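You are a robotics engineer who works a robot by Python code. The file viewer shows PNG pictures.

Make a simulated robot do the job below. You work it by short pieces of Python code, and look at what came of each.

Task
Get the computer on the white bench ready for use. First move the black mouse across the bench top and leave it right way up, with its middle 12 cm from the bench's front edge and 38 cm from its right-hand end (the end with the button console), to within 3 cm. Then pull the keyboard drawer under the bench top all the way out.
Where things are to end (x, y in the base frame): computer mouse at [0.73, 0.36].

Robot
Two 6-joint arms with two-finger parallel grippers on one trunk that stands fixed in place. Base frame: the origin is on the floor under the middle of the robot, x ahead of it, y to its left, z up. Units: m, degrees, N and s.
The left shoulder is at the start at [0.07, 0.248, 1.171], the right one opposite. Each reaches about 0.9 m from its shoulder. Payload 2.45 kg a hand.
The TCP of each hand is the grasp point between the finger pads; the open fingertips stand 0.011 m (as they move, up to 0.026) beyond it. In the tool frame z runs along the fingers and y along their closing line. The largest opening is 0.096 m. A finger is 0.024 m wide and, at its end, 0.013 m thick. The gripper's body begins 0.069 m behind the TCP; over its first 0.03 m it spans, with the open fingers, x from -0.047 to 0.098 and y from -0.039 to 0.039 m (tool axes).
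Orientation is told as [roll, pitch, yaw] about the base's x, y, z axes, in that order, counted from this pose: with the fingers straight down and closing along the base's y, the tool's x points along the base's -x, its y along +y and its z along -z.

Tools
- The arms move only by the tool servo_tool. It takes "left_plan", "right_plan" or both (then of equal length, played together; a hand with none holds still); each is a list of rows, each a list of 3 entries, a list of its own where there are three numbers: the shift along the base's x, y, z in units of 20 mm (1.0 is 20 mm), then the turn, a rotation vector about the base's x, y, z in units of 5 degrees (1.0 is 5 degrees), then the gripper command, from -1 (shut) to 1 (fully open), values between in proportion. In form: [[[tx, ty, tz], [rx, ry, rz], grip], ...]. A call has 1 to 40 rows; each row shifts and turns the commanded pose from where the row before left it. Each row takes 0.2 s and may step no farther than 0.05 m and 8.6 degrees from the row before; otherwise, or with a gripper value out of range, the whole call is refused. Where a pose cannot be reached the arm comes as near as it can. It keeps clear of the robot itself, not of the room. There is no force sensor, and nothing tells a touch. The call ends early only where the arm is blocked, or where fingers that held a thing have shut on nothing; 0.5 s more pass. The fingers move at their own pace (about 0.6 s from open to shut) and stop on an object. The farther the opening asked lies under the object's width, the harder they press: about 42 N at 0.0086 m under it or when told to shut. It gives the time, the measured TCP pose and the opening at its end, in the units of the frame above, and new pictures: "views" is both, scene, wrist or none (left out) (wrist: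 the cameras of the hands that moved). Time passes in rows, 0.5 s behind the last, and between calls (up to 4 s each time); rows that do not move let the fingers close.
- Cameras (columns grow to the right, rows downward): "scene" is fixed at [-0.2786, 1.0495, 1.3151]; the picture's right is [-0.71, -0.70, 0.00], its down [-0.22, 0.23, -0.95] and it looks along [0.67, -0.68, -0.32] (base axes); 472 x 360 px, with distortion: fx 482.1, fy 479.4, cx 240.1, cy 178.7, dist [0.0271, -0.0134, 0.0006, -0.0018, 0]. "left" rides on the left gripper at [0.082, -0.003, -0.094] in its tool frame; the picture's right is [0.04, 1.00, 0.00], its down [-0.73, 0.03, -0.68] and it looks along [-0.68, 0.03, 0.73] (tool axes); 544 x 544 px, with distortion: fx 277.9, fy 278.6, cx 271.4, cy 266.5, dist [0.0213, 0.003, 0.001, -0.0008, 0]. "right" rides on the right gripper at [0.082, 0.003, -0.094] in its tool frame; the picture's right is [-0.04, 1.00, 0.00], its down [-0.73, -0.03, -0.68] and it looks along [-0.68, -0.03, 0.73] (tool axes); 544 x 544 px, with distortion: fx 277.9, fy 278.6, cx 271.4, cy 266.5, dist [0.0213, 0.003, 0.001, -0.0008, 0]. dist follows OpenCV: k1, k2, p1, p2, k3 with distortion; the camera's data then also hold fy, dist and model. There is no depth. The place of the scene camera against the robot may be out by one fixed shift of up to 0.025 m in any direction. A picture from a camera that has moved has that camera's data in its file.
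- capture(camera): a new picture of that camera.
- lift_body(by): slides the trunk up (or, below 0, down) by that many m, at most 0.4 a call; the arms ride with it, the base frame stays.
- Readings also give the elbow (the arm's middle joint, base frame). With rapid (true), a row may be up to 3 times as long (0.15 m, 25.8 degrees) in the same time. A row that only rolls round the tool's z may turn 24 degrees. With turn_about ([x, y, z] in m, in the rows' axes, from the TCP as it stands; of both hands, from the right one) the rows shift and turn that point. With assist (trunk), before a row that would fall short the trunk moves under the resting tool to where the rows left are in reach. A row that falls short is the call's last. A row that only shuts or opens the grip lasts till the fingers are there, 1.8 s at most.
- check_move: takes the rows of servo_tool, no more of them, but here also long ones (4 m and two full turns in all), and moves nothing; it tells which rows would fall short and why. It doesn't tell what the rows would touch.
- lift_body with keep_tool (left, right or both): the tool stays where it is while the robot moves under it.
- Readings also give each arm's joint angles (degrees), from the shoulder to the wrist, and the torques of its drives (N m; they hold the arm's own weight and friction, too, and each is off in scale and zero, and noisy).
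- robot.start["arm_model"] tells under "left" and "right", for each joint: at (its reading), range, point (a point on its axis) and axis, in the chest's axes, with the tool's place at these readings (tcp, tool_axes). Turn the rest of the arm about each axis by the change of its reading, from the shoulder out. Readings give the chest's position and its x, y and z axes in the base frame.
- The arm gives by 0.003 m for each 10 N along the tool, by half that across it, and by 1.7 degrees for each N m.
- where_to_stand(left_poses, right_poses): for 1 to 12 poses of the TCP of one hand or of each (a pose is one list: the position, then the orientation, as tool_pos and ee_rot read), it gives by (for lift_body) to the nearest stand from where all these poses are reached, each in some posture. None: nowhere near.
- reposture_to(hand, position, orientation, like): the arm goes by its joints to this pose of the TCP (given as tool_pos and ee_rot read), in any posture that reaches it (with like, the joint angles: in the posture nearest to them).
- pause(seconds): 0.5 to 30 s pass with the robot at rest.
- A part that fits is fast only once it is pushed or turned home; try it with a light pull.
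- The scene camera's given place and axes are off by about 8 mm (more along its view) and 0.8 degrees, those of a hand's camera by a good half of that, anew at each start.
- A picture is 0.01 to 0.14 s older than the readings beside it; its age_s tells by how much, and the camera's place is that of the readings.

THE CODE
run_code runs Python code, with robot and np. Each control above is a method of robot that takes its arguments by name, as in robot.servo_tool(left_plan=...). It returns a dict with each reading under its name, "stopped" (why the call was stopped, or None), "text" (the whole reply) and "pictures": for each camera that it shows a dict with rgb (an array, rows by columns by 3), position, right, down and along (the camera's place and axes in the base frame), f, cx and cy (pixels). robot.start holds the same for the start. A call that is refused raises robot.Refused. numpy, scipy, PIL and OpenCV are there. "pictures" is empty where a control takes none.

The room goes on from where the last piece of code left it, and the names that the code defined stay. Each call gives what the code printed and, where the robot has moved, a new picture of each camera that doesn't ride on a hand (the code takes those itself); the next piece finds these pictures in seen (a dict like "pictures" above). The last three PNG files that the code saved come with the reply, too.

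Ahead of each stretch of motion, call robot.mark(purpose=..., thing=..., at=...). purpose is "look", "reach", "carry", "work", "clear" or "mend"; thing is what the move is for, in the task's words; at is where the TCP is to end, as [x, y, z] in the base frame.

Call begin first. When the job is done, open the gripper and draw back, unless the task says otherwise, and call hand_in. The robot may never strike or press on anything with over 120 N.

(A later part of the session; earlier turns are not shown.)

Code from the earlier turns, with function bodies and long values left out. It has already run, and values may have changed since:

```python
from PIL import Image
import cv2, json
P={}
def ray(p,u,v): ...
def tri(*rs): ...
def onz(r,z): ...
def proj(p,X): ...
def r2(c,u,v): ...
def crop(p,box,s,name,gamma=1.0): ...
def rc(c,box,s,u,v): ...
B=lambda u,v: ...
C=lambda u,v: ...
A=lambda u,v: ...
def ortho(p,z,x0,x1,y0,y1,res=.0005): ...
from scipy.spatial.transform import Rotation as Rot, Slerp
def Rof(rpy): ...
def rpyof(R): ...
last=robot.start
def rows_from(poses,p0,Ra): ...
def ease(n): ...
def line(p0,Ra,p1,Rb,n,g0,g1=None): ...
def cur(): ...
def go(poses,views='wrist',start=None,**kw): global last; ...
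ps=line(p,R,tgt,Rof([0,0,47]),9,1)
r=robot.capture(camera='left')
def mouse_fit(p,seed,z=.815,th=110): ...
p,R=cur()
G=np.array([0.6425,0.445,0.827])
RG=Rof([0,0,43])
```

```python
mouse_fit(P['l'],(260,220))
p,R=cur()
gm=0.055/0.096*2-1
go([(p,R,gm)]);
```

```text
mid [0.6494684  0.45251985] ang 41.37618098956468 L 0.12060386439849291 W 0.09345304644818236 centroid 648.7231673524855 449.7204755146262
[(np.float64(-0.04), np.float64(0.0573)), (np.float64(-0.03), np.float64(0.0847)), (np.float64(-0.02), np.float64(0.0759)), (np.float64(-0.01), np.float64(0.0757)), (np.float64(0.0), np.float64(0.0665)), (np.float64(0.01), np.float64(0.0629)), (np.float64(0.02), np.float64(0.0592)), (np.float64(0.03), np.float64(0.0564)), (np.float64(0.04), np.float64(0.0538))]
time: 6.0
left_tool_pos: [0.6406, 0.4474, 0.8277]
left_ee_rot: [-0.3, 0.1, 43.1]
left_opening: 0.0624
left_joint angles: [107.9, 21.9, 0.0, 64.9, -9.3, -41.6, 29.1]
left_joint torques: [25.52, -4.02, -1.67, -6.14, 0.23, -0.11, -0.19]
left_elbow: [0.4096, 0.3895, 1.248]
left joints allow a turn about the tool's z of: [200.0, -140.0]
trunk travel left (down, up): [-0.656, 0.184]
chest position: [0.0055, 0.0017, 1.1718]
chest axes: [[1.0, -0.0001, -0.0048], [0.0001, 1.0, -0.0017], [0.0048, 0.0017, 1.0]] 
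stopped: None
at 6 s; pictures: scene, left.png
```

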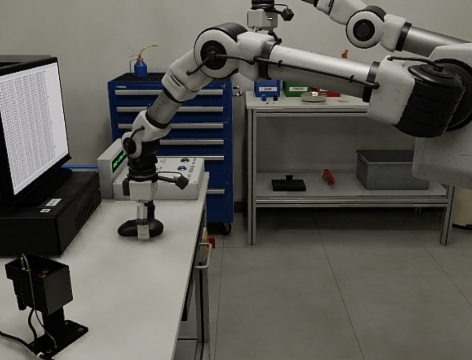

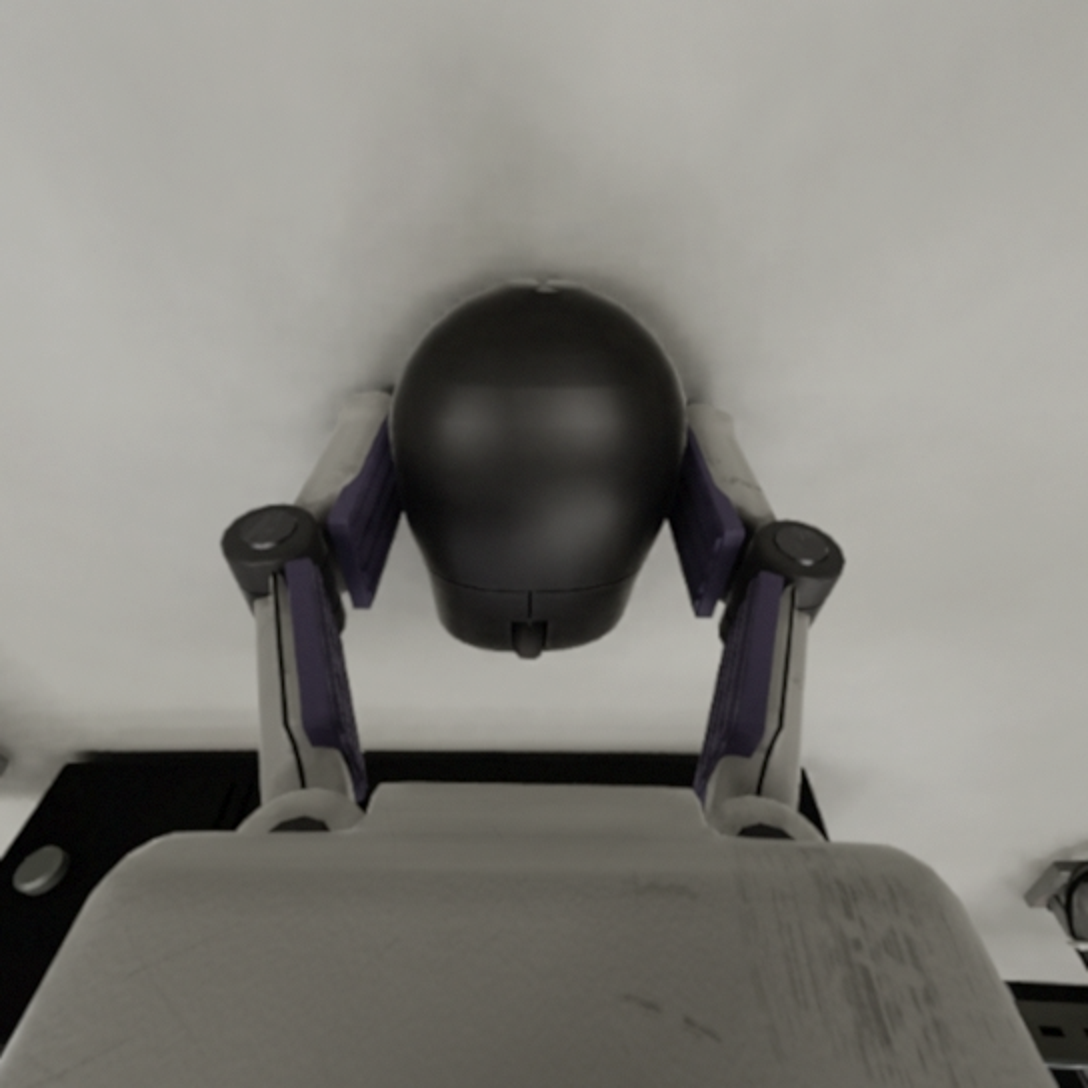

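```python
p,R=cur()
T=np.array([0.721,0.352,0.8272]); RT=Rof([0,0,44.7])
ps=line(p,R,T,RT,10,gm)
tt=np.arange(1,11)/10
ss=3*tt**2-2*tt**3
ps=[(p+(T-p)*s+np.array([0,0,0.022*np.sin(np.pi*t)**.8 if t<1 else 0]),Q,g) for (q,Q,g),t,s in zip(ps,tt,ss)]
robot.mark(purpose='carry',thing='black mouse',at=T.tolist())
go(ps);
```

```text
time: 8.4
left_tool_pos: [0.722, 0.3507, 0.8267]
left_ee_rot: [0.1, -0.1, 44.6]
left_opening: 0.0622
left_joint angles: [96.5, 9.1, 0.0, 39.6, -1.5, -56.5, 36.3]
left_joint torques: [27.86, -1.49, -1.74, -6.93, 0.34, -0.18, -0.14]
left_elbow: [0.4412, 0.3095, 1.1832]
left joints allow a turn about the tool's z of: [200.0, -130.0]
trunk travel left (down, up): [-0.656, 0.184]
chest position: [0.0056, 0.0013, 1.1719]
chest axes: [[1.0, 0.0001, -0.0049], [-0.0001, 1.0, -0.0014], [0.0049, 0.0014, 1.0]] 
stopped: None
at 8 s; pictures: scene, left.png
```

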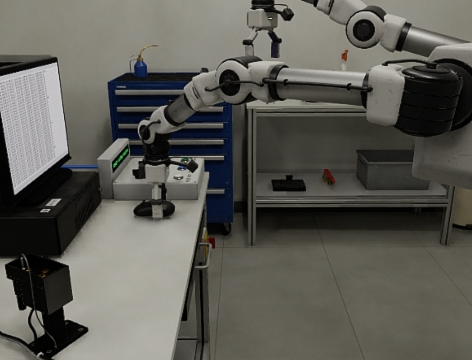

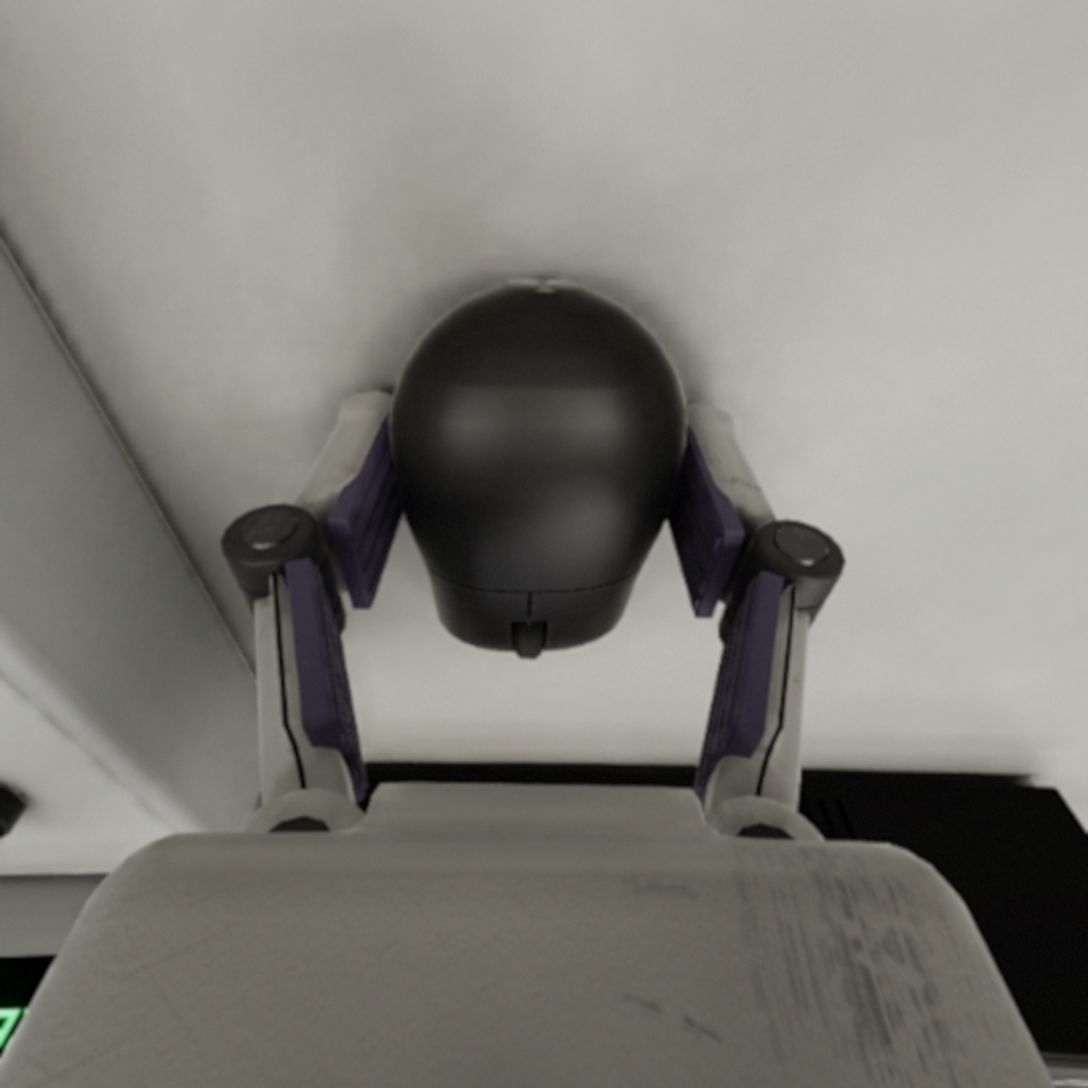

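```python
from scipy.optimize import least_squares
AM=robot.start['arm_model']
CH=np.array(last['chest position']); CA=np.array(last['chest axes']).T
def fk(q,side='left',dz=0,full=False):
    m=AM[side];Rr=np.eye(3);t=np.zeros(3);pts=[]
    for i in range(7):
        a=np.array(m['axis'][i]);c=np.array(m['point'][i])
        pts.append(Rr@c+t)
        if i==2: continue
        Q=Rot.from_rotvec(a/np.linalg.norm(a)*np.radians(q[i]-m['at'][i])).as_matrix()
        t=Rr@(c-Q@c)+t;Rr=Rr@Q
    w=lambda x: CA@x+CH+[0,0,dz]
    if full: return [w(x) for x in pts]
    return w(Rr@m['tcp']+t),CA@Rr@np.array(m['tool_axes']).T
print(fk(last['left_joint angles'])[0],rpyof(fk(last['left_joint angles'])[1]))
idx=[0,1,3,4,5,6]
def ik(p,R,q0,side='left',dz=0):
    rg=np.array(AM[side]['range'])[idx]
    def f(x):
        q=np.zeros(7);q[idx]=x;a,b=fk(q,side,dz)
        return np.r_[(a-p),.2*Rot.from_matrix(b@R.T).as_rotvec()]
    s=least_squares(f,np.clip(np.array(q0)[idx],rg[:,0]+.1,rg[:,1]-.1),bounds=(rg[:,0],rg[:,1]),max_nfev=40)
    q=np.zeros(7);q[idx]=s.x
    return q,np.linalg.norm(s.fun)
th=np.radians(44.7)
n=np.array([np.cos(th),np.sin(th),0]);e=np.array([np.sin(th),-np.cos(th),0]);Z=np.array([0,0,1.])
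def Rh(t,a,sgn):
    t,a=np.radians([t,a])
    z=np.cos(a)*(np.sin(t)*n-np.cos(t)*Z)+np.sin(a)*e
    y=sgn*(np.cos(t)*n+np.sin(t)*Z)
    return np.stack([np.cross(y,z),y,z],1)
print('bar',[ (onz(B(u,v),.677)@n).round(4) for u,v in [(470,300),(720,20)]],[ (onz(C(u,v),.677)@n).round(4) for u,v in [(520,205),(710,10)]])
print('posts',np.array([0.6955,0.2341,0])@e,np.array([0.5973,0.333,0])@e,np.array([0.6955,0.2341,0])@n)
print('drawer ends',onz(C(158,645),.66)@e, onz(A(590,985),.65)@e)
H=0.627*n+0.253*e+0.677*Z;print(H)
for dz in (0,.1,.18):
  for t,a in [(45,0),(45,20),(45,35),(35,20),(35,35),(60,35),(70,45)]:
    q=np.array([80,0,0,60,0,-20,-40.]);out=[]
    for d in (0,.1,.2,.25,.3,.35,.4):
        q,er=ik(H-d*n,Rh(t,a,1),q,dz=dz); out.append('%d/%d/%d/%d%s'%(q[1],q[3],q[4],q[5],'' if er<.001 else '!'))
    print(dz,t,a,out)
```

```text
[0.71737129 0.34978369 0.83236169] [-3.41009051e-02 -3.84035926e-01  4.45292505e+01]
bar [np.float64(0.6273), np.float64(0.629)] [np.float64(0.6283), np.float64(0.6285)]
posts 0.322812858971038 0.18344143118900758 0.6590257340066052
drawer ends 0.5323098059889136 -0.004211775232217487
[0.62363013 0.26119621 0.677     ]
0 45 0 ['-10/77/-114/-40', '-22/87/-111/-45', '-22/98/-134/-45!', '-22/103/-147/-50!', '-22/107/-157/-58!', '-22/110/-163/-69!', '-22/108/-163/-84!']
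0 45 20 ['-4/87/22/47', '-16/97/30/57', '-22/104/26/66!', '-22/107/20/74!', '-22/108/15/82!', '-22/108/11/90!', '-22/107/7/98!']
0 45 35 ['1/88/-1/57', '-9/99/8/69', '-22/106/20/77!', '-22/107/15/84!', '-22/107/10/92!', '-22/107/6/98!', '-22/104/1/104!']
0 35 20 ['-2/87/15/36', '-13/99/22/46', '-22/106/21/54!', '-22/109/14/61!', '-22/111/8/69!', '-22/113/4/77!', '-22/112/0/85!']
0 35 35 ['3/88/-9/48', '-6/100/0/61', '-21/108/13/70', '-22/110/10/76!', '-22/111/5/83!', '-22/111/1/90!', '-22/109/-2/96!']
0 60 35 ['0/84/6/71', '-11/95/16/82', '-22/100/26/90!', '-22/100/21/97!', '-22/99/17/104!', '-22/97/12/110!', '-22/93/7/114!']
0 70 45 ['2/79/-4/81', '-7/90/5/93', '-18/96/17/102', '-22/96/19/106!', '-22/95/14/112!', '-22/92/9/114!', '-22/88/3/114!']
0.1 45 0 ['-8/53/-110/-39', '-17/66/-111/-47', '-22/73/-117/-50!', '-22/77/-127/-52!', '-22/80/-138/-58!', '-22/81/-147/-66!', '-22/79/-153/-76!']
0.1 45 20 ['-3/65/24/43', '-12/77/30/54', '-22/83/38/62', '-22/84/31/68!', '-22/85/25/74!', '-22/83/20/81!', '-22/80/15/87!']
0.1 45 35 ['1/65/-1/51', '-7/78/7/64', '-17/85/17/73', '-22/86/22/77', '-22/86/18/82!', '-22/84/13/88!', '-22/80/9/92!']
0.1 35 20 ['-1/66/17/32', '-10/79/23/44', '-21/87/32/53', '-22/89/27/57!', '-22/90/20/63!', '-22/90/14/69!', '-22/89/10/76!']
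0.1 35 35 ['3/66/-10/43', '-5/80/0/56', '-15/88/10/66', '-21/90/16/69', '-22/90/14/74!', '-22/89/9/80!', '-22/87/5/85!']
0.1 60 35 ['0/59/6/62', '-8/71/14/75', '-18/77/23/84', '-22/78/27/87', '-22/76/23/92!', '-22/72/18/97!', '-22/66/12/101!']
0.1 70 45 ['1/49/-4/70', '-5/64/3/83', '-13/70/10/93', '-18/71/14/97', '-22/71/17/99', '-22/67/14/103!', '-22/60/8/105!']
0.18 45 0 ['-7/10/89/35!', '-14/37/73/45', '-22/47/72/54', '-22/47/67/55!', '-22/46/59/57!', '-22/40/50/61!', '-22/2/44/56!']
0.18 45 20 ['-2/34/30/32', '-10/53/31/48', '-18/61/37/58', '-22/62/40/62', '-22/61/35/66!', '-22/58/29/70!', '-22/51/23/74!']
0.18 45 35 ['1/33/-1/38', '-5/54/6/54', '-13/62/14/65', '-17/64/18/69', '-21/64/22/72', '-22/62/20/76!', '-22/56/15/79!']
0.18 35 20 ['-1/38/24/22', '-8/58/26/38', '-17/66/32/48', '-21/68/36/52', '-22/69/32/56!', '-22/68/25/61!', '-22/65/19/65!']
0.18 35 35 ['2/37/-13/32', '-4/58/0/47', '-12/67/9/58', '-16/69/13/62', '-21/70/18/66', '-22/69/17/70!', '-22/65/12/73!']
0.18 60 35 ['0/10/8/39!', '-6/41/13/62', '-14/50/19/73', '-17/51/22/77', '-21/50/24/81', '-22/45/22/83!', '-22/32/16/82!']
0.18 70 45 ['1/10/-4/47!', '-4/19/1/62', '-10/37/6/77', '-14/39/8/82', '-17/39/10/84', '-20/35/11/86', '-22/27/10/85!']
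at 8 s; pictures: none, as the robot has not moved
```

```python
H=0.628*n+0.232*e+0.677*Z;print(H)
for dz in (0,.08,.13):
  for t,a in [(50,35),(50,45),(60,35),(60,45),(60,52),(70,45),(70,52)]:
    q=np.array([80,0,0,60,0,50,120.]);out=[]
    for d in (0,.1,.2,.25,.3,.35,.4):
        q,er=ik(H-d*n,Rh(t,a,-1),q,dz=dz); out.append('%d/%d/%d/%d/%d%s'%(q[1],q[3],q[4],q[5],q[6],'' if er<.001 else '!'))
    print(dz,t,a,out)
```

```text
[0.60956964 0.2768264  0.677     ]
0 50 35 ['3/90/0/64/115', '-8/100/9/76/117', '-22/107/22/84/123', '-22/108/19/91/123!', '-22/108/14/98/122!', '-22/106/10/105/120!', '-22/104/5/111/117!']
0 50 45 ['7/87/-14/69/119', '-2/99/-4/82/118', '-15/106/8/92/121', '-22/108/15/96/123!', '-22/107/10/102/121!', '-22/106/6/108/118!', '-22/103/1/113/114!']
0 60 35 ['1/87/4/73/109', '-9/97/14/85/111', '-22/102/27/92/115', '-22/103/23/99/115!', '-22/102/19/106/114!', '-22/100/14/113/111!', '-22/97/8/114/107!']
0 60 45 ['5/85/-10/77/112', '-4/96/0/89/111', '-16/102/12/99/113', '-22/104/18/102/115!', '-22/103/14/109/113!', '-22/100/9/114/109!', '-22/98/3/114/105!']
0 60 52 ['8/82/-19/78/114', '0/94/-10/91/110', '-12/101/1/102/111', '-19/103/8/106/112', '-22/103/10/110/111!', '-22/101/5/114/108!', '-22/98/0/114/104!']
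0 70 45 ['4/81/-6/83/104', '-5/92/3/96/103', '-16/98/15/105/105', '-22/99/21/108/107', '-22/97/16/114/104!', '-22/95/10/114/101!', '-22/92/4/114/96!']
0 70 52 ['7/79/-16/84/106', '-1/91/-7/97/102', '-12/98/3/107/103', '-19/99/10/111/103', '-22/99/12/114/103!', '-22/97/6/114/99!', '-22/93/0/114/95!']
0.08 50 35 ['2/72/0/60/116', '-6/84/8/72/115', '-17/90/19/81/116', '-22/91/24/84/117', '-22/90/20/90/117!', '-22/88/15/96/115!', '-22/84/10/101/113!']
0.08 50 45 ['5/69/-14/64/122', '-2/82/-4/77/118', '-12/89/5/87/117', '-17/90/10/91/117', '-22/91/15/94/117', '-22/88/11/99/115!', '-22/85/6/103/112!']
0.08 60 35 ['1/68/4/67/108', '-7/79/12/79/108', '-17/85/22/88/109', '-22/85/27/91/109', '-22/84/23/97/108!', '-22/80/18/102/106!', '-22/75/13/106/102!']
0.08 60 45 ['4/65/-9/70/114', '-3/78/0/83/110', '-12/84/8/93/109', '-18/86/13/96/108', '-22/86/18/99/108', '-22/82/13/104/105!', '-22/78/8/108/102!']
0.08 60 52 ['6/62/-18/72/117', '0/75/-10/85/111', '-9/83/-1/95/108', '-14/85/3/99/107', '-19/85/8/102/106', '-22/84/9/105/105!', '-22/79/4/108/101!']
0.08 70 45 ['3/60/-5/76/106', '-3/72/1/89/102', '-13/79/10/98/101', '-17/80/14/102/100', '-22/79/18/105/99', '-22/76/14/108/96!', '-22/70/9/111/92!']
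0.08 70 52 ['6/57/-14/77/109', '-1/71/-7/89/103', '-9/78/0/99/100', '-14/79/4/103/99', '-19/80/8/106/97', '-22/78/11/109/96!', '-22/73/5/112/92!']
0.13 50 35 ['2/57/0/54/116', '-5/71/8/67/114', '-14/77/16/77/113', '-19/79/21/81/112', '-22/78/23/84/112!', '-22/75/19/89/111!', '-22/71/14/93/109!']
0.13 50 45 ['5/53/-14/58/125', '-1/68/-5/72/118', '-10/76/3/82/115', '-15/78/7/86/114', '-19/78/12/89/113', '-22/77/14/92/111!', '-22/72/9/95/109!']
0.13 60 35 ['0/52/4/61/108', '-6/65/12/74/106', '-15/71/20/84/105', '-19/72/24/87/104', '-22/71/26/91/103!', '-22/67/21/95/101!', '-22/60/15/98/98!']
0.13 60 45 ['4/47/-9/63/115', '-2/63/-1/77/110', '-11/70/6/87/107', '-15/72/10/91/105', '-19/72/14/94/104', '-22/70/16/97/102!', '-22/64/10/99/99!']
0.13 60 52 ['6/42/-18/64/121', '0/60/-10/78/112', '-8/69/-2/89/108', '-12/70/0/93/106', '-16/71/4/96/104', '-20/70/7/98/102', '-22/67/7/100/99!']
0.13 70 45 ['3/38/-5/66/107', '-3/56/1/81/102', '-11/63/7/91/98', '-15/65/11/95/97', '-19/64/14/98/95', '-22/63/16/100/93', '-22/56/11/102/89!']
0.13 70 52 ['5/33/-14/66/112', '0/53/-8/82/104', '-8/62/-1/92/99', '-12/64/1/96/97', '-16/64/4/99/95', '-20/63/7/101/93', '-22/60/7/103/90!']
at 8 s; pictures: none, as the robot has not moved
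```

```python
p,R=cur()
robot.mark(purpose='clear',thing='black mouse',at=(p+[0,0,.13]).tolist())
go([(p,R,0.8)],views='none')
last=robot.lift_body(by=0.13); print(last['text'])
P['l']=robot.capture(camera='left')['pictures']['left']; P['l2']=P['l']; crop(P['l'],(0,0,544,544),2,'left.png',.8)
uv=proj(P['l'],[.73,.358,.82])[0]; mouse_fit(P['l'],(float(uv[0]),float(uv[1])))
```

```text
time: 9.4
left_tool_pos: [0.7215, 0.3507, 0.8275]
left_ee_rot: [0.1, 0.0, 44.6]
left_opening: 0.0863
left_joint angles: [96.4, 9.2, 0.0, 39.4, -1.3, -56.6, 36.2]
left_joint torques: [28.93, -0.55, -2.31, -8.19, 0.29, -0.18, -0.24]
left_elbow: [0.4404, 0.3079, 1.1813]
left joints allow a turn about the tool's z of: [200.0, -130.0]
trunk travel left (down, up): [-0.656, 0.184]
chest position: [0.0059, 0.0013, 1.1718]
chest axes: [[1.0, 0.0, -0.0052], [0.0, 1.0, -0.0013], [0.0052, 0.0013, 1.0]] 
stopped: None
time: 11.5
left_tool_pos: [0.7229, 0.351, 0.9559]
left_ee_rot: [0.1, 0.0, 44.6]
left_opening: 0.0863
left_joint angles: [96.4, 9.2, 0.0, 39.8, -1.4, -56.4, 36.2]
left_joint torques: [29.06, -1.04, -1.64, -8.07, 0.19, -0.16, -0.18]
left_elbow: [0.4414, 0.307, 1.312]
right_tool_pos: [0.6696, 0.0085, 1.3328]
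right_ee_rot: [-0.1, 0.2, 0.0]
right_opening: 0.0958
right_joint angles: [113.0, -21.8, 0.0, 1.5, 8.7, -109.7, 23.1]
right_joint torques: [20.32, 4.02, 1.0, -6.93, -0.14, -0.25, -0.14]
right_elbow: [0.4047, -0.1085, 1.4088]
trunk travel left (down, up): [-0.786, 0.054]
chest position: [0.0077, 0.0017, 1.3022]
chest axes: [[1.0, 0.0, -0.0058], [0.0, 1.0, -0.0014], [0.0058, 0.0014, 1.0]]
mid [0.72864483 0.35680859] ang 44.436503043778934 L 0.11081797121794978 W 0.06723679505603983 centroid 727.6805423993512 355.69013192612493
[(np.float64(-0.04), np.float64(0.0593)), (np.float64(-0.03), np.float64(0.065)), (np.float64(-0.02), np.float64(0.0667)), (np.float64(-0.01), np.float64(0.0659)), (np.float64(0.0), np.float64(0.0645)), (np.float64(0.01), np.float64(0.0637)), (np.float64(0.02), np.float64(0.0613)), (np.float64(0.03), np.float64(0.0584)), (np.float64(0.04), np.float64(0.0531))]
at 11 s; pictures: scene, left.png
```

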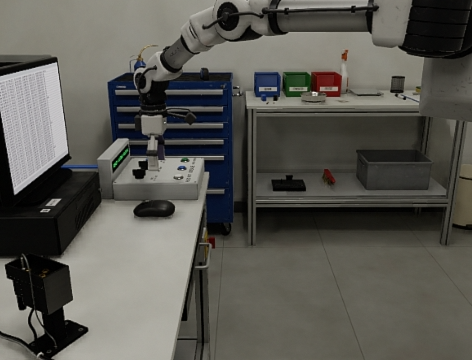

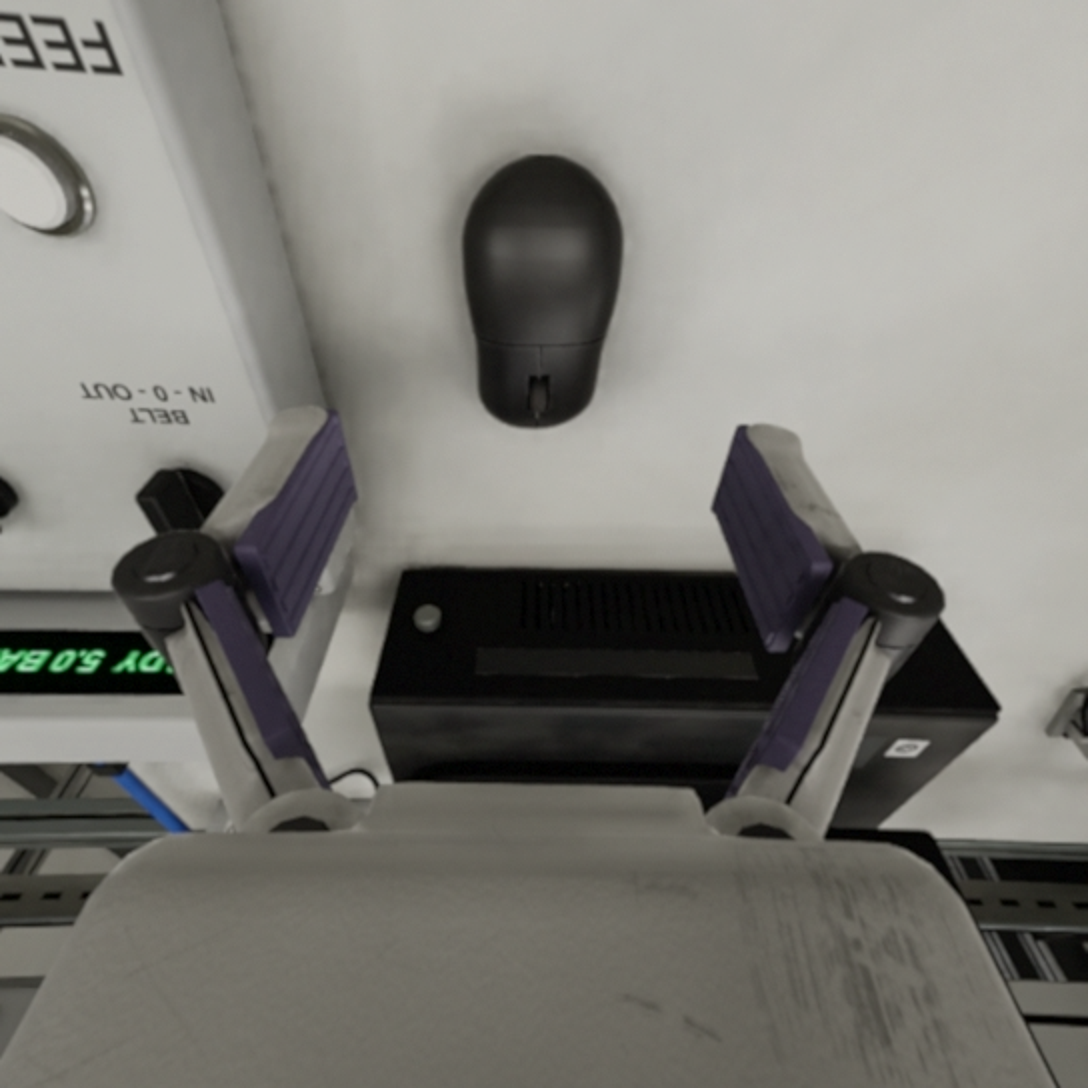

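```python
CH=np.array(last['chest position']); CA=np.array(last['chest axes']).T
q0=np.array(last['left_joint angles']); p,R=cur()
CH=CH+(p-fk(q0)[0])
RD=Rh(67,45,-1); zt=RD[:,2]
GD=H-0.012*zt
PRE=GD-0.06*zt
q1,er=ik(PRE,RD,[70,4,0,45,-5,65,110]);print(q1,er,PRE,rpyof(RD))
gp=np.array([[x,y,z] for x in(-.012,.012) for y in(-.07,.07) for z in(.02,-.04)]+[[x,y,z] for x in(-.047,.098) for y in(-.045,.045) for z in(-.069,-.12)]+[[x,y,-.21] for x in(-.05,.05) for y in(-.05,.05)])
def clear(p,R):
    W=p+gp@R.T; a=W@n;b=W@e;c=W[:,2]
    d1=np.hypot(np.maximum(.647-a,0),np.maximum(c-.8,0))
    d2=np.sqrt(np.maximum(.66-a,0)**2+np.maximum(c-.88,0)**2+np.maximum(.36-b,0)**2)
    d3=np.sqrt(np.maximum(.71-a,0)**2+np.maximum(c-.84,0)**2+np.maximum(abs(b-.259)-.035,0)**2)
    return np.round([d1.min(),d2.min(),d3.min()],3)
for s in np.linspace(0,1,11):
    a,b=fk(q0+(q1-q0)*s); print(round(s,1),np.round([a@n,a@e,a[2]],3),clear(a,b))
```

```text
[ 56.43263928   4.42897416   0.          67.50303618  -6.80978978
  85.19999531 107.85902162] 1.000284430544354e-10 [0.5404474  0.28005019 0.69689278] [-73.29292281  16.03882285  92.07028182]
0.0 [0.761 0.259 0.956] [0.136 0.064 0.102]
0.1 [0.766 0.264 0.9  ] [0.074 0.024 0.043]
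0.2 [0.767 0.267 0.851] [0.017 0.02  0.02 ]
0.3 [0.762 0.266 0.807] [0.    0.021 0.014]
0.4 [0.751 0.264 0.771] [0.    0.026 0.009]
0.5 [0.735 0.258 0.741] [0.    0.035 0.   ]
0.6 [0.713 0.249 0.718] [0.    0.049 0.   ]
0.7 [0.686 0.238 0.702] [0.    0.068 0.   ]
0.8 [0.655 0.223 0.693] [0.    0.092 0.008]
0.9 [0.62  0.204 0.692] [0.    0.122 0.043]
1.0 [0.581 0.181 0.697] [0.018 0.163 0.089]
at 11 s; pictures: none, as the robot has not moved
```

```python
from scipy.optimize import minimize
def qpath(s,x):
    q=q0+(q1-q0)*s
    b1=3*s*(1-s)**2;b2=3*s*s*(1-s)
    q=q.copy();q[0]+=b1*x[0]+b2*x[1];q[3]+=b1*x[2]+b2*x[3];q[1]+=b1*x[4]+b2*x[5]
    return q
def clear_raw(p,R):
    W=p+gp@R.T; a=W@n;b=W@e;c=W[:,2]
    u=.647-a;v=c-.8
    d1=np.where((u<0)&(v<0),np.maximum(u,v),np.hypot(np.maximum(u,0),np.maximum(v,0)))
    d2=np.sqrt(np.maximum(.66-a,0)**2+np.maximum(c-.88,0)**2+np.maximum(.36-b,0)**2)
    return min(d1.min(),d2.min())
B0=p;B3=PRE;B1=0.61*n+0.23*e+0.93*Z;B2=0.52*n+0.16*e+0.80*Z
bez=lambda s:(1-s)**3*B0+3*s*(1-s)**2*B1+3*s*s*(1-s)*B2+s**3*B3
sol=least_squares(lambda x:np.concatenate([fk(qpath(s,x))[0]-bez(s) for s in np.linspace(.1,.9,9)]),np.zeros(6));x=sol.x;print(x)
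for s in np.linspace(0,1,11):
    q=qpath(s,x);a,b=fk(q); print(round(s,1),np.round([a@n,a@e,a[2]],3),clear(a,b),q.round())
gh=0.032/.096*2-1
N=21
ps=[(*fk(qpath(s,x)),0.8+(gh-.8)*min(1,s*1.4)) for s in ease(N)]
rows=rows_from(ps,p,R)
print(max(np.linalg.norm(r[0])*.02 for r in rows),max(np.linalg.norm(r[1])*5 for r in rows),[round(qpath(s,x)[5],1) for s in ease(N)])
print(robot.check_move(left_plan=rows_from(ps+[(GD,RD,gh)]+[(GD-d*n,RD,-1) for d in (.1,.2,.25,.28,.3,.32,.35,.38)],p,R))['text'])
```

```text
[39.06413767 36.56789804 53.42315738 76.44452396 -2.49016657 -3.13870297]
0.0 [0.761 0.259 0.956] [0.136 0.064 0.102] [ 96.   9.   0.  40.  -1. -56.  36.]
0.1 [0.727 0.258 0.947] [0.124 0.058 0.09 ] [103.   8.   0.  58.  -2. -42.  43.]
0.2 [0.687 0.245 0.929] [0.103 0.055 0.078] [107.   7.   0.  73.  -2. -28.  51.]
0.3 [0.646 0.227 0.907] [0.079 0.063 0.066] [109.   6.   0.  86.  -3. -14.  58.]
0.4 [0.61  0.208 0.883] [0.069 0.087 0.071] [108.   5.   0.  96.  -4.   0.  65.]
0.5 [0.584 0.193 0.856] [0.06  0.11  0.082] [105.   5.   0. 102.  -4.  14.  72.]
0.6 [0.569 0.185 0.826] [0.045 0.124 0.09 ] [ 99.   4.   0. 105.  -5.  29.  79.]
0.7 [0.566 0.184 0.792] [0.029 0.128 0.089] [ 92.   4.   0. 103.  -5.  43.  86.]
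0.8 [0.571 0.188 0.755] [0.02  0.13  0.083] [82.  4.  0. 96. -6. 57. 94.]
0.9 [0.579 0.189 0.72 ] [0.014 0.138 0.078] [ 70.   4.   0.  85.  -6.  71. 101.]
1.0 [0.581 0.181 0.697] [0.018 0.163 0.089] [ 56.   4.   0.  68.  -7.  85. 108.]
0.028965477288440452 7.307547694548711 [np.float64(-53.4), np.float64(-49.3), np.float64(-44.2), np.float64(-38.2), np.float64(-31.4), np.float64(-24.0), np.float64(-16.0), np.float64(-7.6), np.float64(1.1), np.float64(9.9), np.float64(18.9), np.float64(27.7), np.float64(36.4), np.float64(44.8), np.float64(52.8), np.float64(60.2), np.float64(67.0), np.float64(73.0), np.float64(78.1), np.float64(82.2), np.float64(85.2)]
left hand would fall short: row 26, 27, 28, 29, 30 (row 26: the arm would meet the robot's body; short by 0.011 m and 0.0 degrees; no clear posture reaches the last pose from here; it does with the tool turned by [-8.0, -8.0, -28.0] degrees about the base axes; with assist the robot looks for a place from which the rows are in reach)
at 11 s; pictures: scene
```

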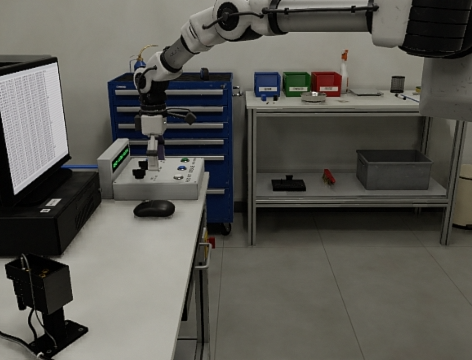

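```python
import re
for d in (.2,.27,.3,.35):
    q,er=ik(GD-d*n,RD,q1);print(d,q.round(),er,[v.round(3) for v in fk(q,full=True)][3:6])
ds=[.1,.2,.24,.26,.28,.3,.32,.34,.36,.38]
for t,a,ee in [(67,45,.222),(67,55,.226),(50,45,.226),(50,55,.226),(35,45,.226),(35,55,.226),(80,45,.226),(80,55,.226),(90,45,.226),(67,35,.226),(67,62,.23)]:
    Rr=Rh(t,a,-1);g=0.628*n+ee*e+.677*Z-.012*Rr[:,2]
    tx=robot.check_move(left_plan=rows_from(ps+[(g,Rr,gh)]+[(g-d*n,Rr,-1) for d in ds],p,R))['text']
    m=re.search(r'\(row (\d+): (.*?degrees)',tx)
    print(t,a,ee,(ds[int(m[1])-23] if int(m[1])>22 else m[1],m[2]) if m else tx)
```

```text
0.2 [ 50. -12.   0.  70.   8.  95. 102.] 5.344446474215644e-13 [array([0.339, 0.173, 1.038]), array([0.332, 0.16 , 0.935]), array([0.258, 0.146, 0.737])]
0.27 [ 46. -18.   0.  71.  13.  99. 100.] 1.018127814340498e-10 [array([0.315, 0.136, 1.029]), array([0.299, 0.117, 0.927]), array([0.208, 0.097, 0.737])]
0.3 [ 44. -20.   0.  71.  15. 101.  99.] 3.332222285807882e-11 [array([0.302, 0.121, 1.024]), array([0.283, 0.099, 0.924]), array([0.186, 0.076, 0.737])]
0.35 [ 40. -23.   0.  68.  16. 103.  97.] 0.004509322994234258 [array([0.277, 0.102, 1.014]), array([0.254, 0.076, 0.916]), array([0.151, 0.046, 0.733])]
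67 45 0.222 (0.28, "the arm would meet the robot's body; short by 0.005 m and 0.0 degrees")
67 55 0.226 (0.32, "the arm would meet the robot's body; short by 0.009 m and 0.0 degrees")
50 45 0.226 (0.3, "the arm would meet the robot's body; short by 0.01 m and 0.0 degrees")
50 55 0.226 (0.34, "the arm would meet the robot's body; short by 0.01 m and 0.0 degrees")
35 45 0.226 (0.32, "the arm would meet the robot's body; short by 0.006 m and 0.0 degrees")
35 55 0.226 (0.36, "the arm would meet the robot's body; short by 0.01 m and 0.0 degrees")
80 45 0.226 (0.28, "the arm would meet the robot's body; short by 0.021 m and 0.0 degrees")
80 55 0.226 (0.32, "the arm would meet the robot's body; short by 0.02 m and 0.0 degrees")
90 45 0.226 ('22', 'the arm is stretched; short by 0.004 m and 1.0 degrees')
67 35 0.226 (0.24, "the arm would meet the robot's body; short by 0.008 m and 0.0 degrees")
67 62 0.23 (0.36, "the arm would meet the robot's body; short by 0.023 m and 0.0 degrees")
at 11 s; pictures: scene
```

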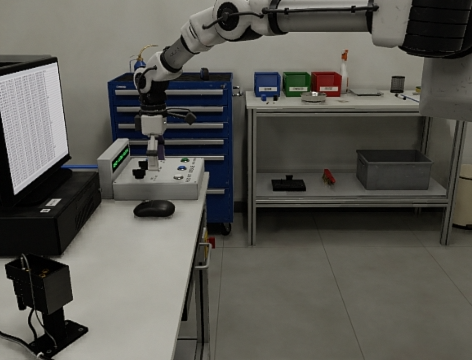

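```python
H=0.628*n+0.228*e+0.677*Z
RD=Rh(52,48,-1); zt=RD[:,2]
GD=H-0.012*zt; PRE=GD-0.055*zt
q1,er=ik(PRE,RD,q1);print(q1,er,PRE,rpyof(RD))
B3=PRE;B1=0.60*n+0.23*e+0.93*Z;B2=0.52*n+0.15*e+0.81*Z
x=least_squares(lambda x:np.concatenate([fk(qpath(s,x))[0]-bez(s) for s in np.linspace(.1,.9,9)]),x).x
gh=0.026/.096*2-1
N=19
for s in ease(N):
    q=qpath(s,x);a,b=fk(q); print(round(s,2),np.round([a@n,a@e,a[2]],3),clear(a,b),q.round())
ps=[(*fk(qpath(s,x)),0.8+(gh-.8)*min(1,s*1.5)) for s in ease(N)]
rows=rows_from(ps,p,R)
print(max(np.linalg.norm(r[0])*.02 for r in rows),max(np.linalg.norm(r[1])*5 for r in rows))
print(robot.check_move(left_plan=rows_from(ps+[(GD,RD,gh)]+[(GD-d*n,RD,-1) for d in (.1,.2,.25,.28,.3,.32,.35,.38)],p,R))['text'])
```

```text
[ 62.74461983   8.64443012   0.          74.0306267  -18.13216448
  77.40190287 120.4844442 ] 9.045730442786764e-11 [0.54662249 0.29021134 0.70460118] [-62.40023584  27.22755645  93.50840928]
0.02 [0.752 0.261 0.955] [0.134 0.062 0.1  ] [ 98.   9.   0.  44.  -2. -53.  38.]
0.06 [0.739 0.261 0.952] [0.131 0.059 0.097] [100.   8.   0.  50.  -2. -49.  41.]
0.1 [0.722 0.259 0.947] [0.125 0.057 0.092] [103.   7.   0.  58.  -3. -43.  45.]
0.15 [0.702 0.253 0.94 ] [0.117 0.055 0.087] [105.   7.   0.  66.  -4. -37.  49.]
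0.2 [0.679 0.243 0.93 ] [0.106 0.055 0.076] [107.   6.   0.  74.  -5. -29.  53.]
0.26 [0.655 0.231 0.917] [0.093 0.061 0.068] [109.   6.   0.  82.  -6. -21.  58.]
0.33 [0.632 0.218 0.903] [0.08  0.073 0.068] [109.   5.   0.  89.  -7. -12.  64.]
0.4 [0.61  0.205 0.887] [0.075 0.09  0.072] [108.   5.   0.  95.  -8.  -3.  70.]
0.47 [0.592 0.194 0.87 ] [0.067 0.107 0.079] [107.   6.   0. 100.  -9.   6.  75.]
0.53 [0.578 0.186 0.851] [0.055 0.119 0.084] [104.   6.   0. 103. -10.  15.  81.]
0.6 [0.569 0.181 0.831] [0.044 0.127 0.087] [101.   6.   0. 104. -12.  24.  87.]
0.67 [0.566 0.18  0.809] [0.031 0.131 0.086] [ 96.   7.   0. 104. -13.  33.  93.]
0.74 [0.568 0.18  0.788] [0.019 0.133 0.082] [ 91.   7.   0. 102. -14.  42.  98.]
0.8 [0.573 0.181 0.766] [0.012 0.135 0.076] [ 86.   8.   0.  98. -15.  50. 103.]
0.85 [0.579 0.182 0.747] [0.005 0.139 0.07 ] [ 80.   8.   0.  93. -16.  58. 108.]
0.9 [0.585 0.182 0.73 ] [0.    0.143 0.066] [ 75.   8.   0.  88. -16.  64. 112.]
0.94 [0.589 0.181 0.718] [0.    0.149 0.065] [ 70.   8.   0.  83. -17.  70. 116.]
0.98 [0.592 0.18  0.71 ] [0.    0.155 0.066] [ 66.   9.   0.  78. -18.  74. 118.]
1.0 [0.593 0.178 0.705] [0.    0.16  0.069] [ 63.   9.   0.  74. -18.  77. 120.]
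0.030818163338799113 7.79174424138943
left hand would fall short: row 26, 27, 28 (row 26: the arm would meet the robot's body; short by 0.022 m and 0.0 degrees; no clear posture reaches the last pose from here; it does with the tool turned by [-13.0, -13.0, -24.0] degrees about the base axes; with assist the robot looks for a place from which the rows are in reach)
at 11 s; pictures: scene
```

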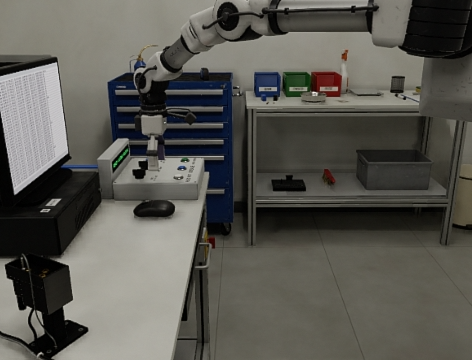

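```python
def setgp(op):
    global gp
    gp=np.array([[x,s*(op/2+w),z] for x in(-.012,.012) for s in(-1,1) for z,w in((.026,.013),(-.03,.03))]+[[x,y,z] for x in(-.047,.098) for y in(-.042,.042) for z in(-.069,-.12)]+[[x,y,-.21] for x in(-.05,.05) for y in(-.05,.05)])
cl=[]
for a,b,g in ps+[(GD,RD,gh)]:
    setgp((g+1)*.048);cl.append(clear(a,b)[0])
print(cl)
if min(cl[:-1])>.012:
    robot.mark(purpose='reach',thing='keyboard drawer handle',at=GD.tolist())
    go(ps)
```

```text
[np.float64(0.128), np.float64(0.125), np.float64(0.12), np.float64(0.112), np.float64(0.101), np.float64(0.088), np.float64(0.075), np.float64(0.067), np.float64(0.058), np.float64(0.052), np.float64(0.049), np.float64(0.049), np.float64(0.046), np.float64(0.039), np.float64(0.032), np.float64(0.026), np.float64(0.021), np.float64(0.018), np.float64(0.018), np.float64(0.0)]
time: 15.7
left_tool_pos: [0.5434, 0.2898, 0.7069]
left_ee_rot: [-62.3, 27.5, 93.6]
left_opening: 0.0255
left_joint angles: [62.9, 8.7, 0.0, 74.3, -18.2, 77.7, 120.7]
left_joint torques: [18.73, 0.11, -1.55, -1.92, 0.21, 1.14, -0.12]
left_elbow: [0.3861, 0.3078, 1.1059]
left joints allow a turn about the tool's z of: [290.0, -50.0]
trunk travel left (down, up): [-0.786, 0.054]
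chest position: [0.0062, 0.0014, 1.3018]
chest axes: [[1.0, 0.0, -0.0043], [0.0, 1.0, -0.0013], [0.0043, 0.0013, 1.0]] 
stopped: None
at 16 s; pictures: scene, left.png
```

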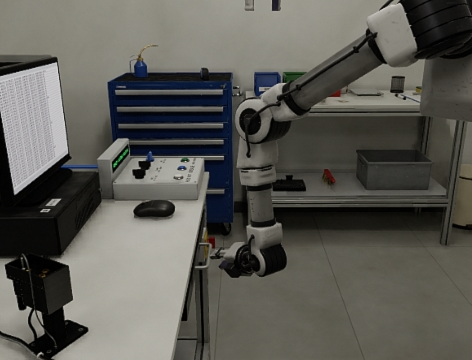

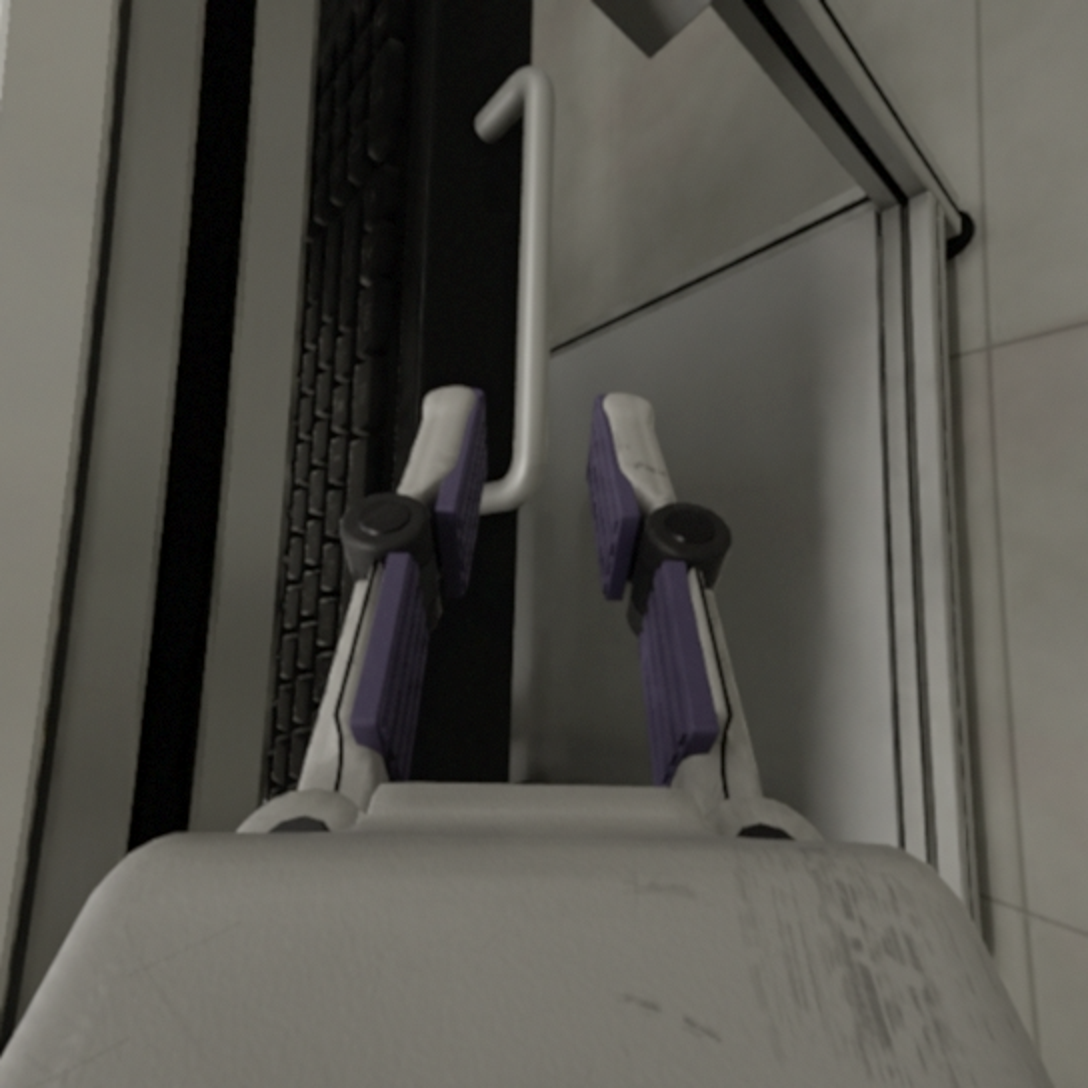

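```python
P['l3']=P['l']
nez=lambda v:np.round([v@n,v@e,v[2]],4)
for nm,rs in [('postR',(r2('l',486,130),B(472,482),C(494,322))),('postR2',(r2('l',486,130),B(472,482))),('bend',(r2('l',535,80),B(410,390),C(468,268)))]:
    a,er=tri(*rs);print(nm,nez(a),er)
def onn(r,v):
    o,d=r;return o+d*(v-o@n)/(d@n)
for uv in [(537,130),(534,280),(530,440),(522,485)]: print(uv,nez(onn(r2('l',*uv),.628)))
print('front top/bottom',nez(onn(r2('l',427,250),.659)),nez(onn(r2('l',531,30),.659)),nez(onn(r2('l',511,700),.659)))
print('frame',nez(onn(r2('l',300,300),.662)),nez(onn(r2('l',80,300),.647)))
p,R=cur()
print(proj(P['l'],[p+R@[sx*.012,sy*.01275,.025] for sx in(1,-1) for sy in(-1,1)])*2+.5)
print(nez(p),R.T@(H-p))
```

```text
postR [0.6571 0.3229 0.6836] [0.0009, 0.0018, 0.0012]
postR2 [0.6574 0.3225 0.6841] [0.0012, 0.0012]
bend [0.629  0.3203 0.6841] [0.0018, 0.0024, 0.0008]
(537, 130) [0.628  0.3057 0.6828]
(534, 280) [0.628  0.2558 0.6821]
(530, 440) [0.628  0.2042 0.6816]
(522, 485) [0.628  0.1897 0.6841]
front top/bottom [0.659  0.2706 0.7041] [0.659  0.3785 0.6635] [0.659  0.118  0.6621]
frame [0.662  0.2403 0.742 ] [0.647  0.2169 0.789 ]
[[492.45129598 403.84668146]
 [597.06967425 407.6979219 ]
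 [494.50212509 482.61210548]
 [587.83836308 485.69504432]]
[0.5901 0.1762 0.7069] [-0.00130956  0.00014513  0.07077351]
at 16 s; pictures: none, as the robot has not moved
```

```python
H=0.628*n+0.226*e+0.681*Z
GD=H-0.012*zt
robot.mark(purpose='reach',thing='keyboard drawer handle',at=GD.tolist())
go(line(p,R,GD,RD,5,gh)); print(GD,nez(cur()[0]),nez(GD))
s=robot.capture(camera='scene')['pictures']['scene'];crop(s,(170,210,290,300),8,'a.png',.7)
```

```text
time: 17.8
left_tool_pos: [0.5965, 0.2828, 0.6847]
left_ee_rot: [-62.4, 27.2, 93.5]
left_opening: 0.0255
left_joint angles: [59.0, 6.8, 0.0, 58.3, -17.3, 66.1, 123.9]
left_joint torques: [20.28, 0.7, -1.72, -2.88, 0.25, 1.04, -0.12]
left_elbow: [0.3762, 0.2911, 1.0844]
left joints allow a turn about the tool's z of: [290.0, -40.0]
trunk travel left (down, up): [-0.786, 0.054]
chest position: [0.0064, 0.0013, 1.3017]
chest axes: [[1.0, 0.0, -0.0045], [0.0, 1.0, -0.0012], [0.0045, 0.0012, 1.0]] 
stopped: None
[0.59457908 0.28297927 0.6859435 ] [0.6229 0.2186 0.6847] [0.6217 0.2171 0.6859]
at 18 s; pictures: scene, left.png, a.png
```

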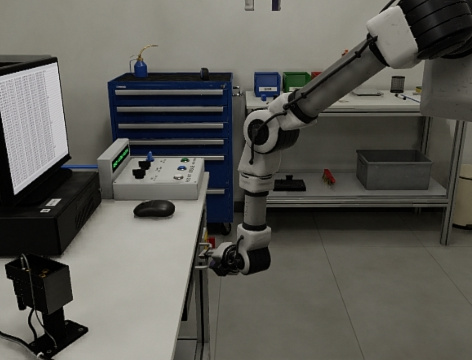

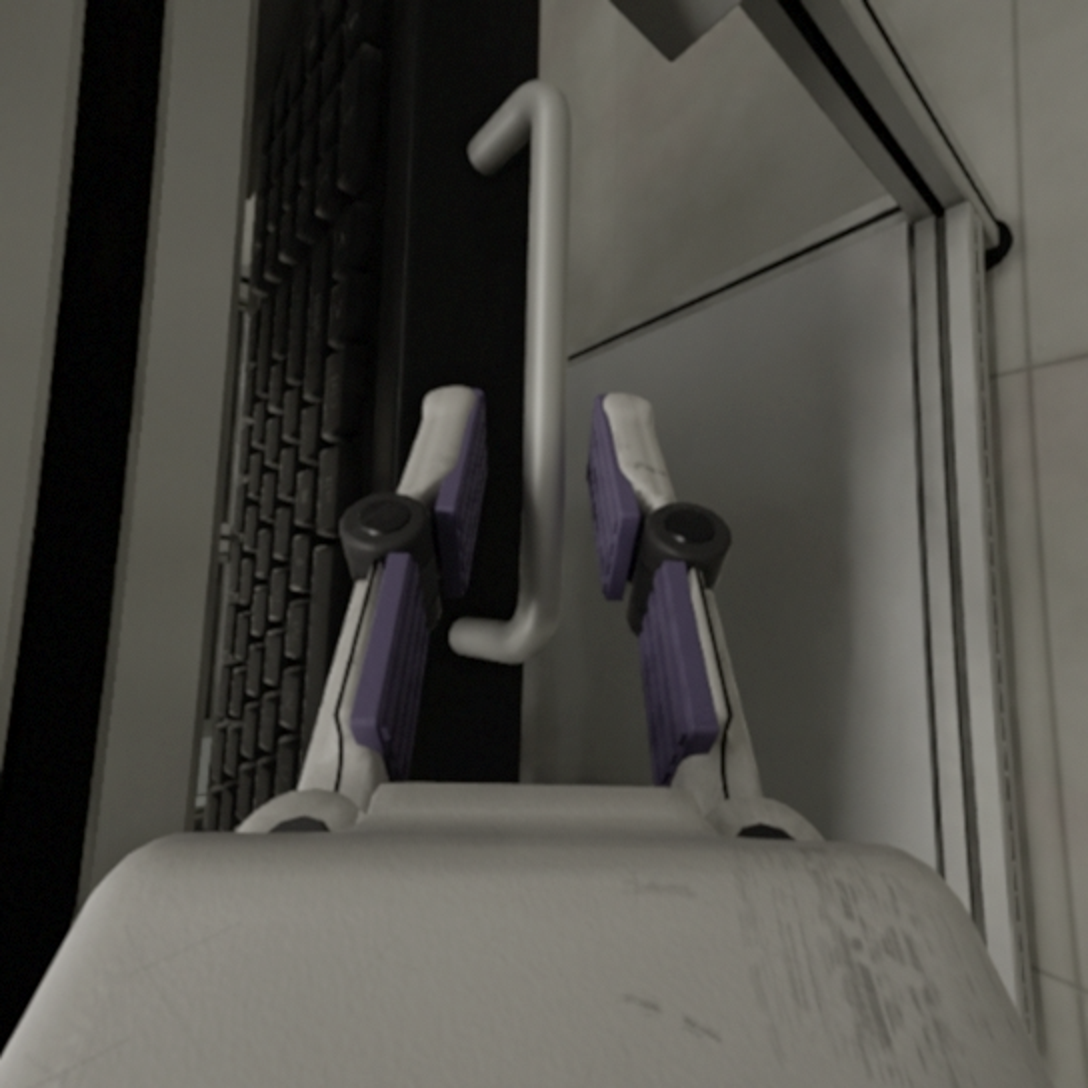

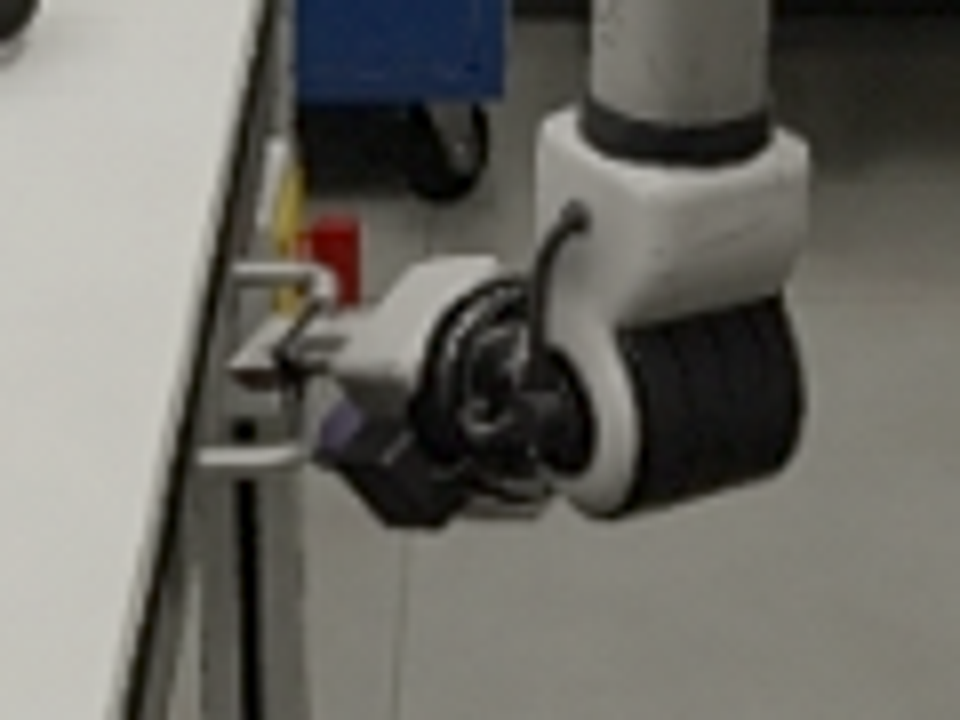

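```python
P['l4']=P['l']
p,R=cur()
go([(p,R,-1)],views='none')
p,R=cur(); P0=p.copy(); print(nez(P0))
if 0.004<last['left_opening']<0.013:
    robot.mark(purpose='work',thing='keyboard drawer',at=(P0-.14*n).tolist())
    go(line(p,R,P0-.14*n,R,12,-1)); print(nez(cur()[0]-P0))
    s=robot.capture(camera='scene')['pictures']['scene'];crop(s,(150,190,330,340),6,'a.png',.6)
    crop(robot.capture(camera='right')['pictures']['right'],(200,0,544,260),3,'b.png',.7)
```

```text
time: 18.6
left_tool_pos: [0.5954, 0.2836, 0.685]
left_ee_rot: [-62.6, 27.0, 93.3]
left_opening: 0.0102
left_joint angles: [58.8, 6.7, 0.0, 58.2, -17.2, 66.3, 123.6]
left_joint torques: [22.4, 1.08, -1.77, -3.95, 0.35, 1.35, -0.11]
left_elbow: [0.373, 0.2918, 1.0823]
left joints allow a turn about the tool's z of: [290.0, -40.0]
trunk travel left (down, up): [-0.786, 0.054]
chest position: [0.0066, 0.0013, 1.3017]
chest axes: [[1.0, 0.0, -0.0046], [0.0, 1.0, -0.0012], [0.0046, 0.0012, 1.0]] 
stopped: None
[0.6227 0.2172 0.685 ]
time: 21.3
left_tool_pos: [0.4971, 0.1858, 0.6835]
left_ee_rot: [-62.5, 26.9, 93.6]
left_opening: 0.0102
left_joint angles: [58.1, -3.8, 0.0, 75.4, -5.0, 83.1, 115.8]
left_joint torques: [17.06, -2.07, -1.55, -1.09, -0.46, 1.27, -0.1]
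left_elbow: [0.3719, 0.2237, 1.076]
left joints allow a turn about the tool's z of: [280.0, -50.0]
trunk travel left (down, up): [-0.786, 0.054]
chest position: [0.0059, 0.0002, 1.3015]
chest axes: [[1.0, 0.0001, -0.0046], [-0.0001, 1.0, -0.0008], [0.0046, 0.0008, 1.0]] 
stopped: None
[-0.1387  0.0004 -0.0015]
at 21 s; pictures: scene, left.png, a.png, b.png
```

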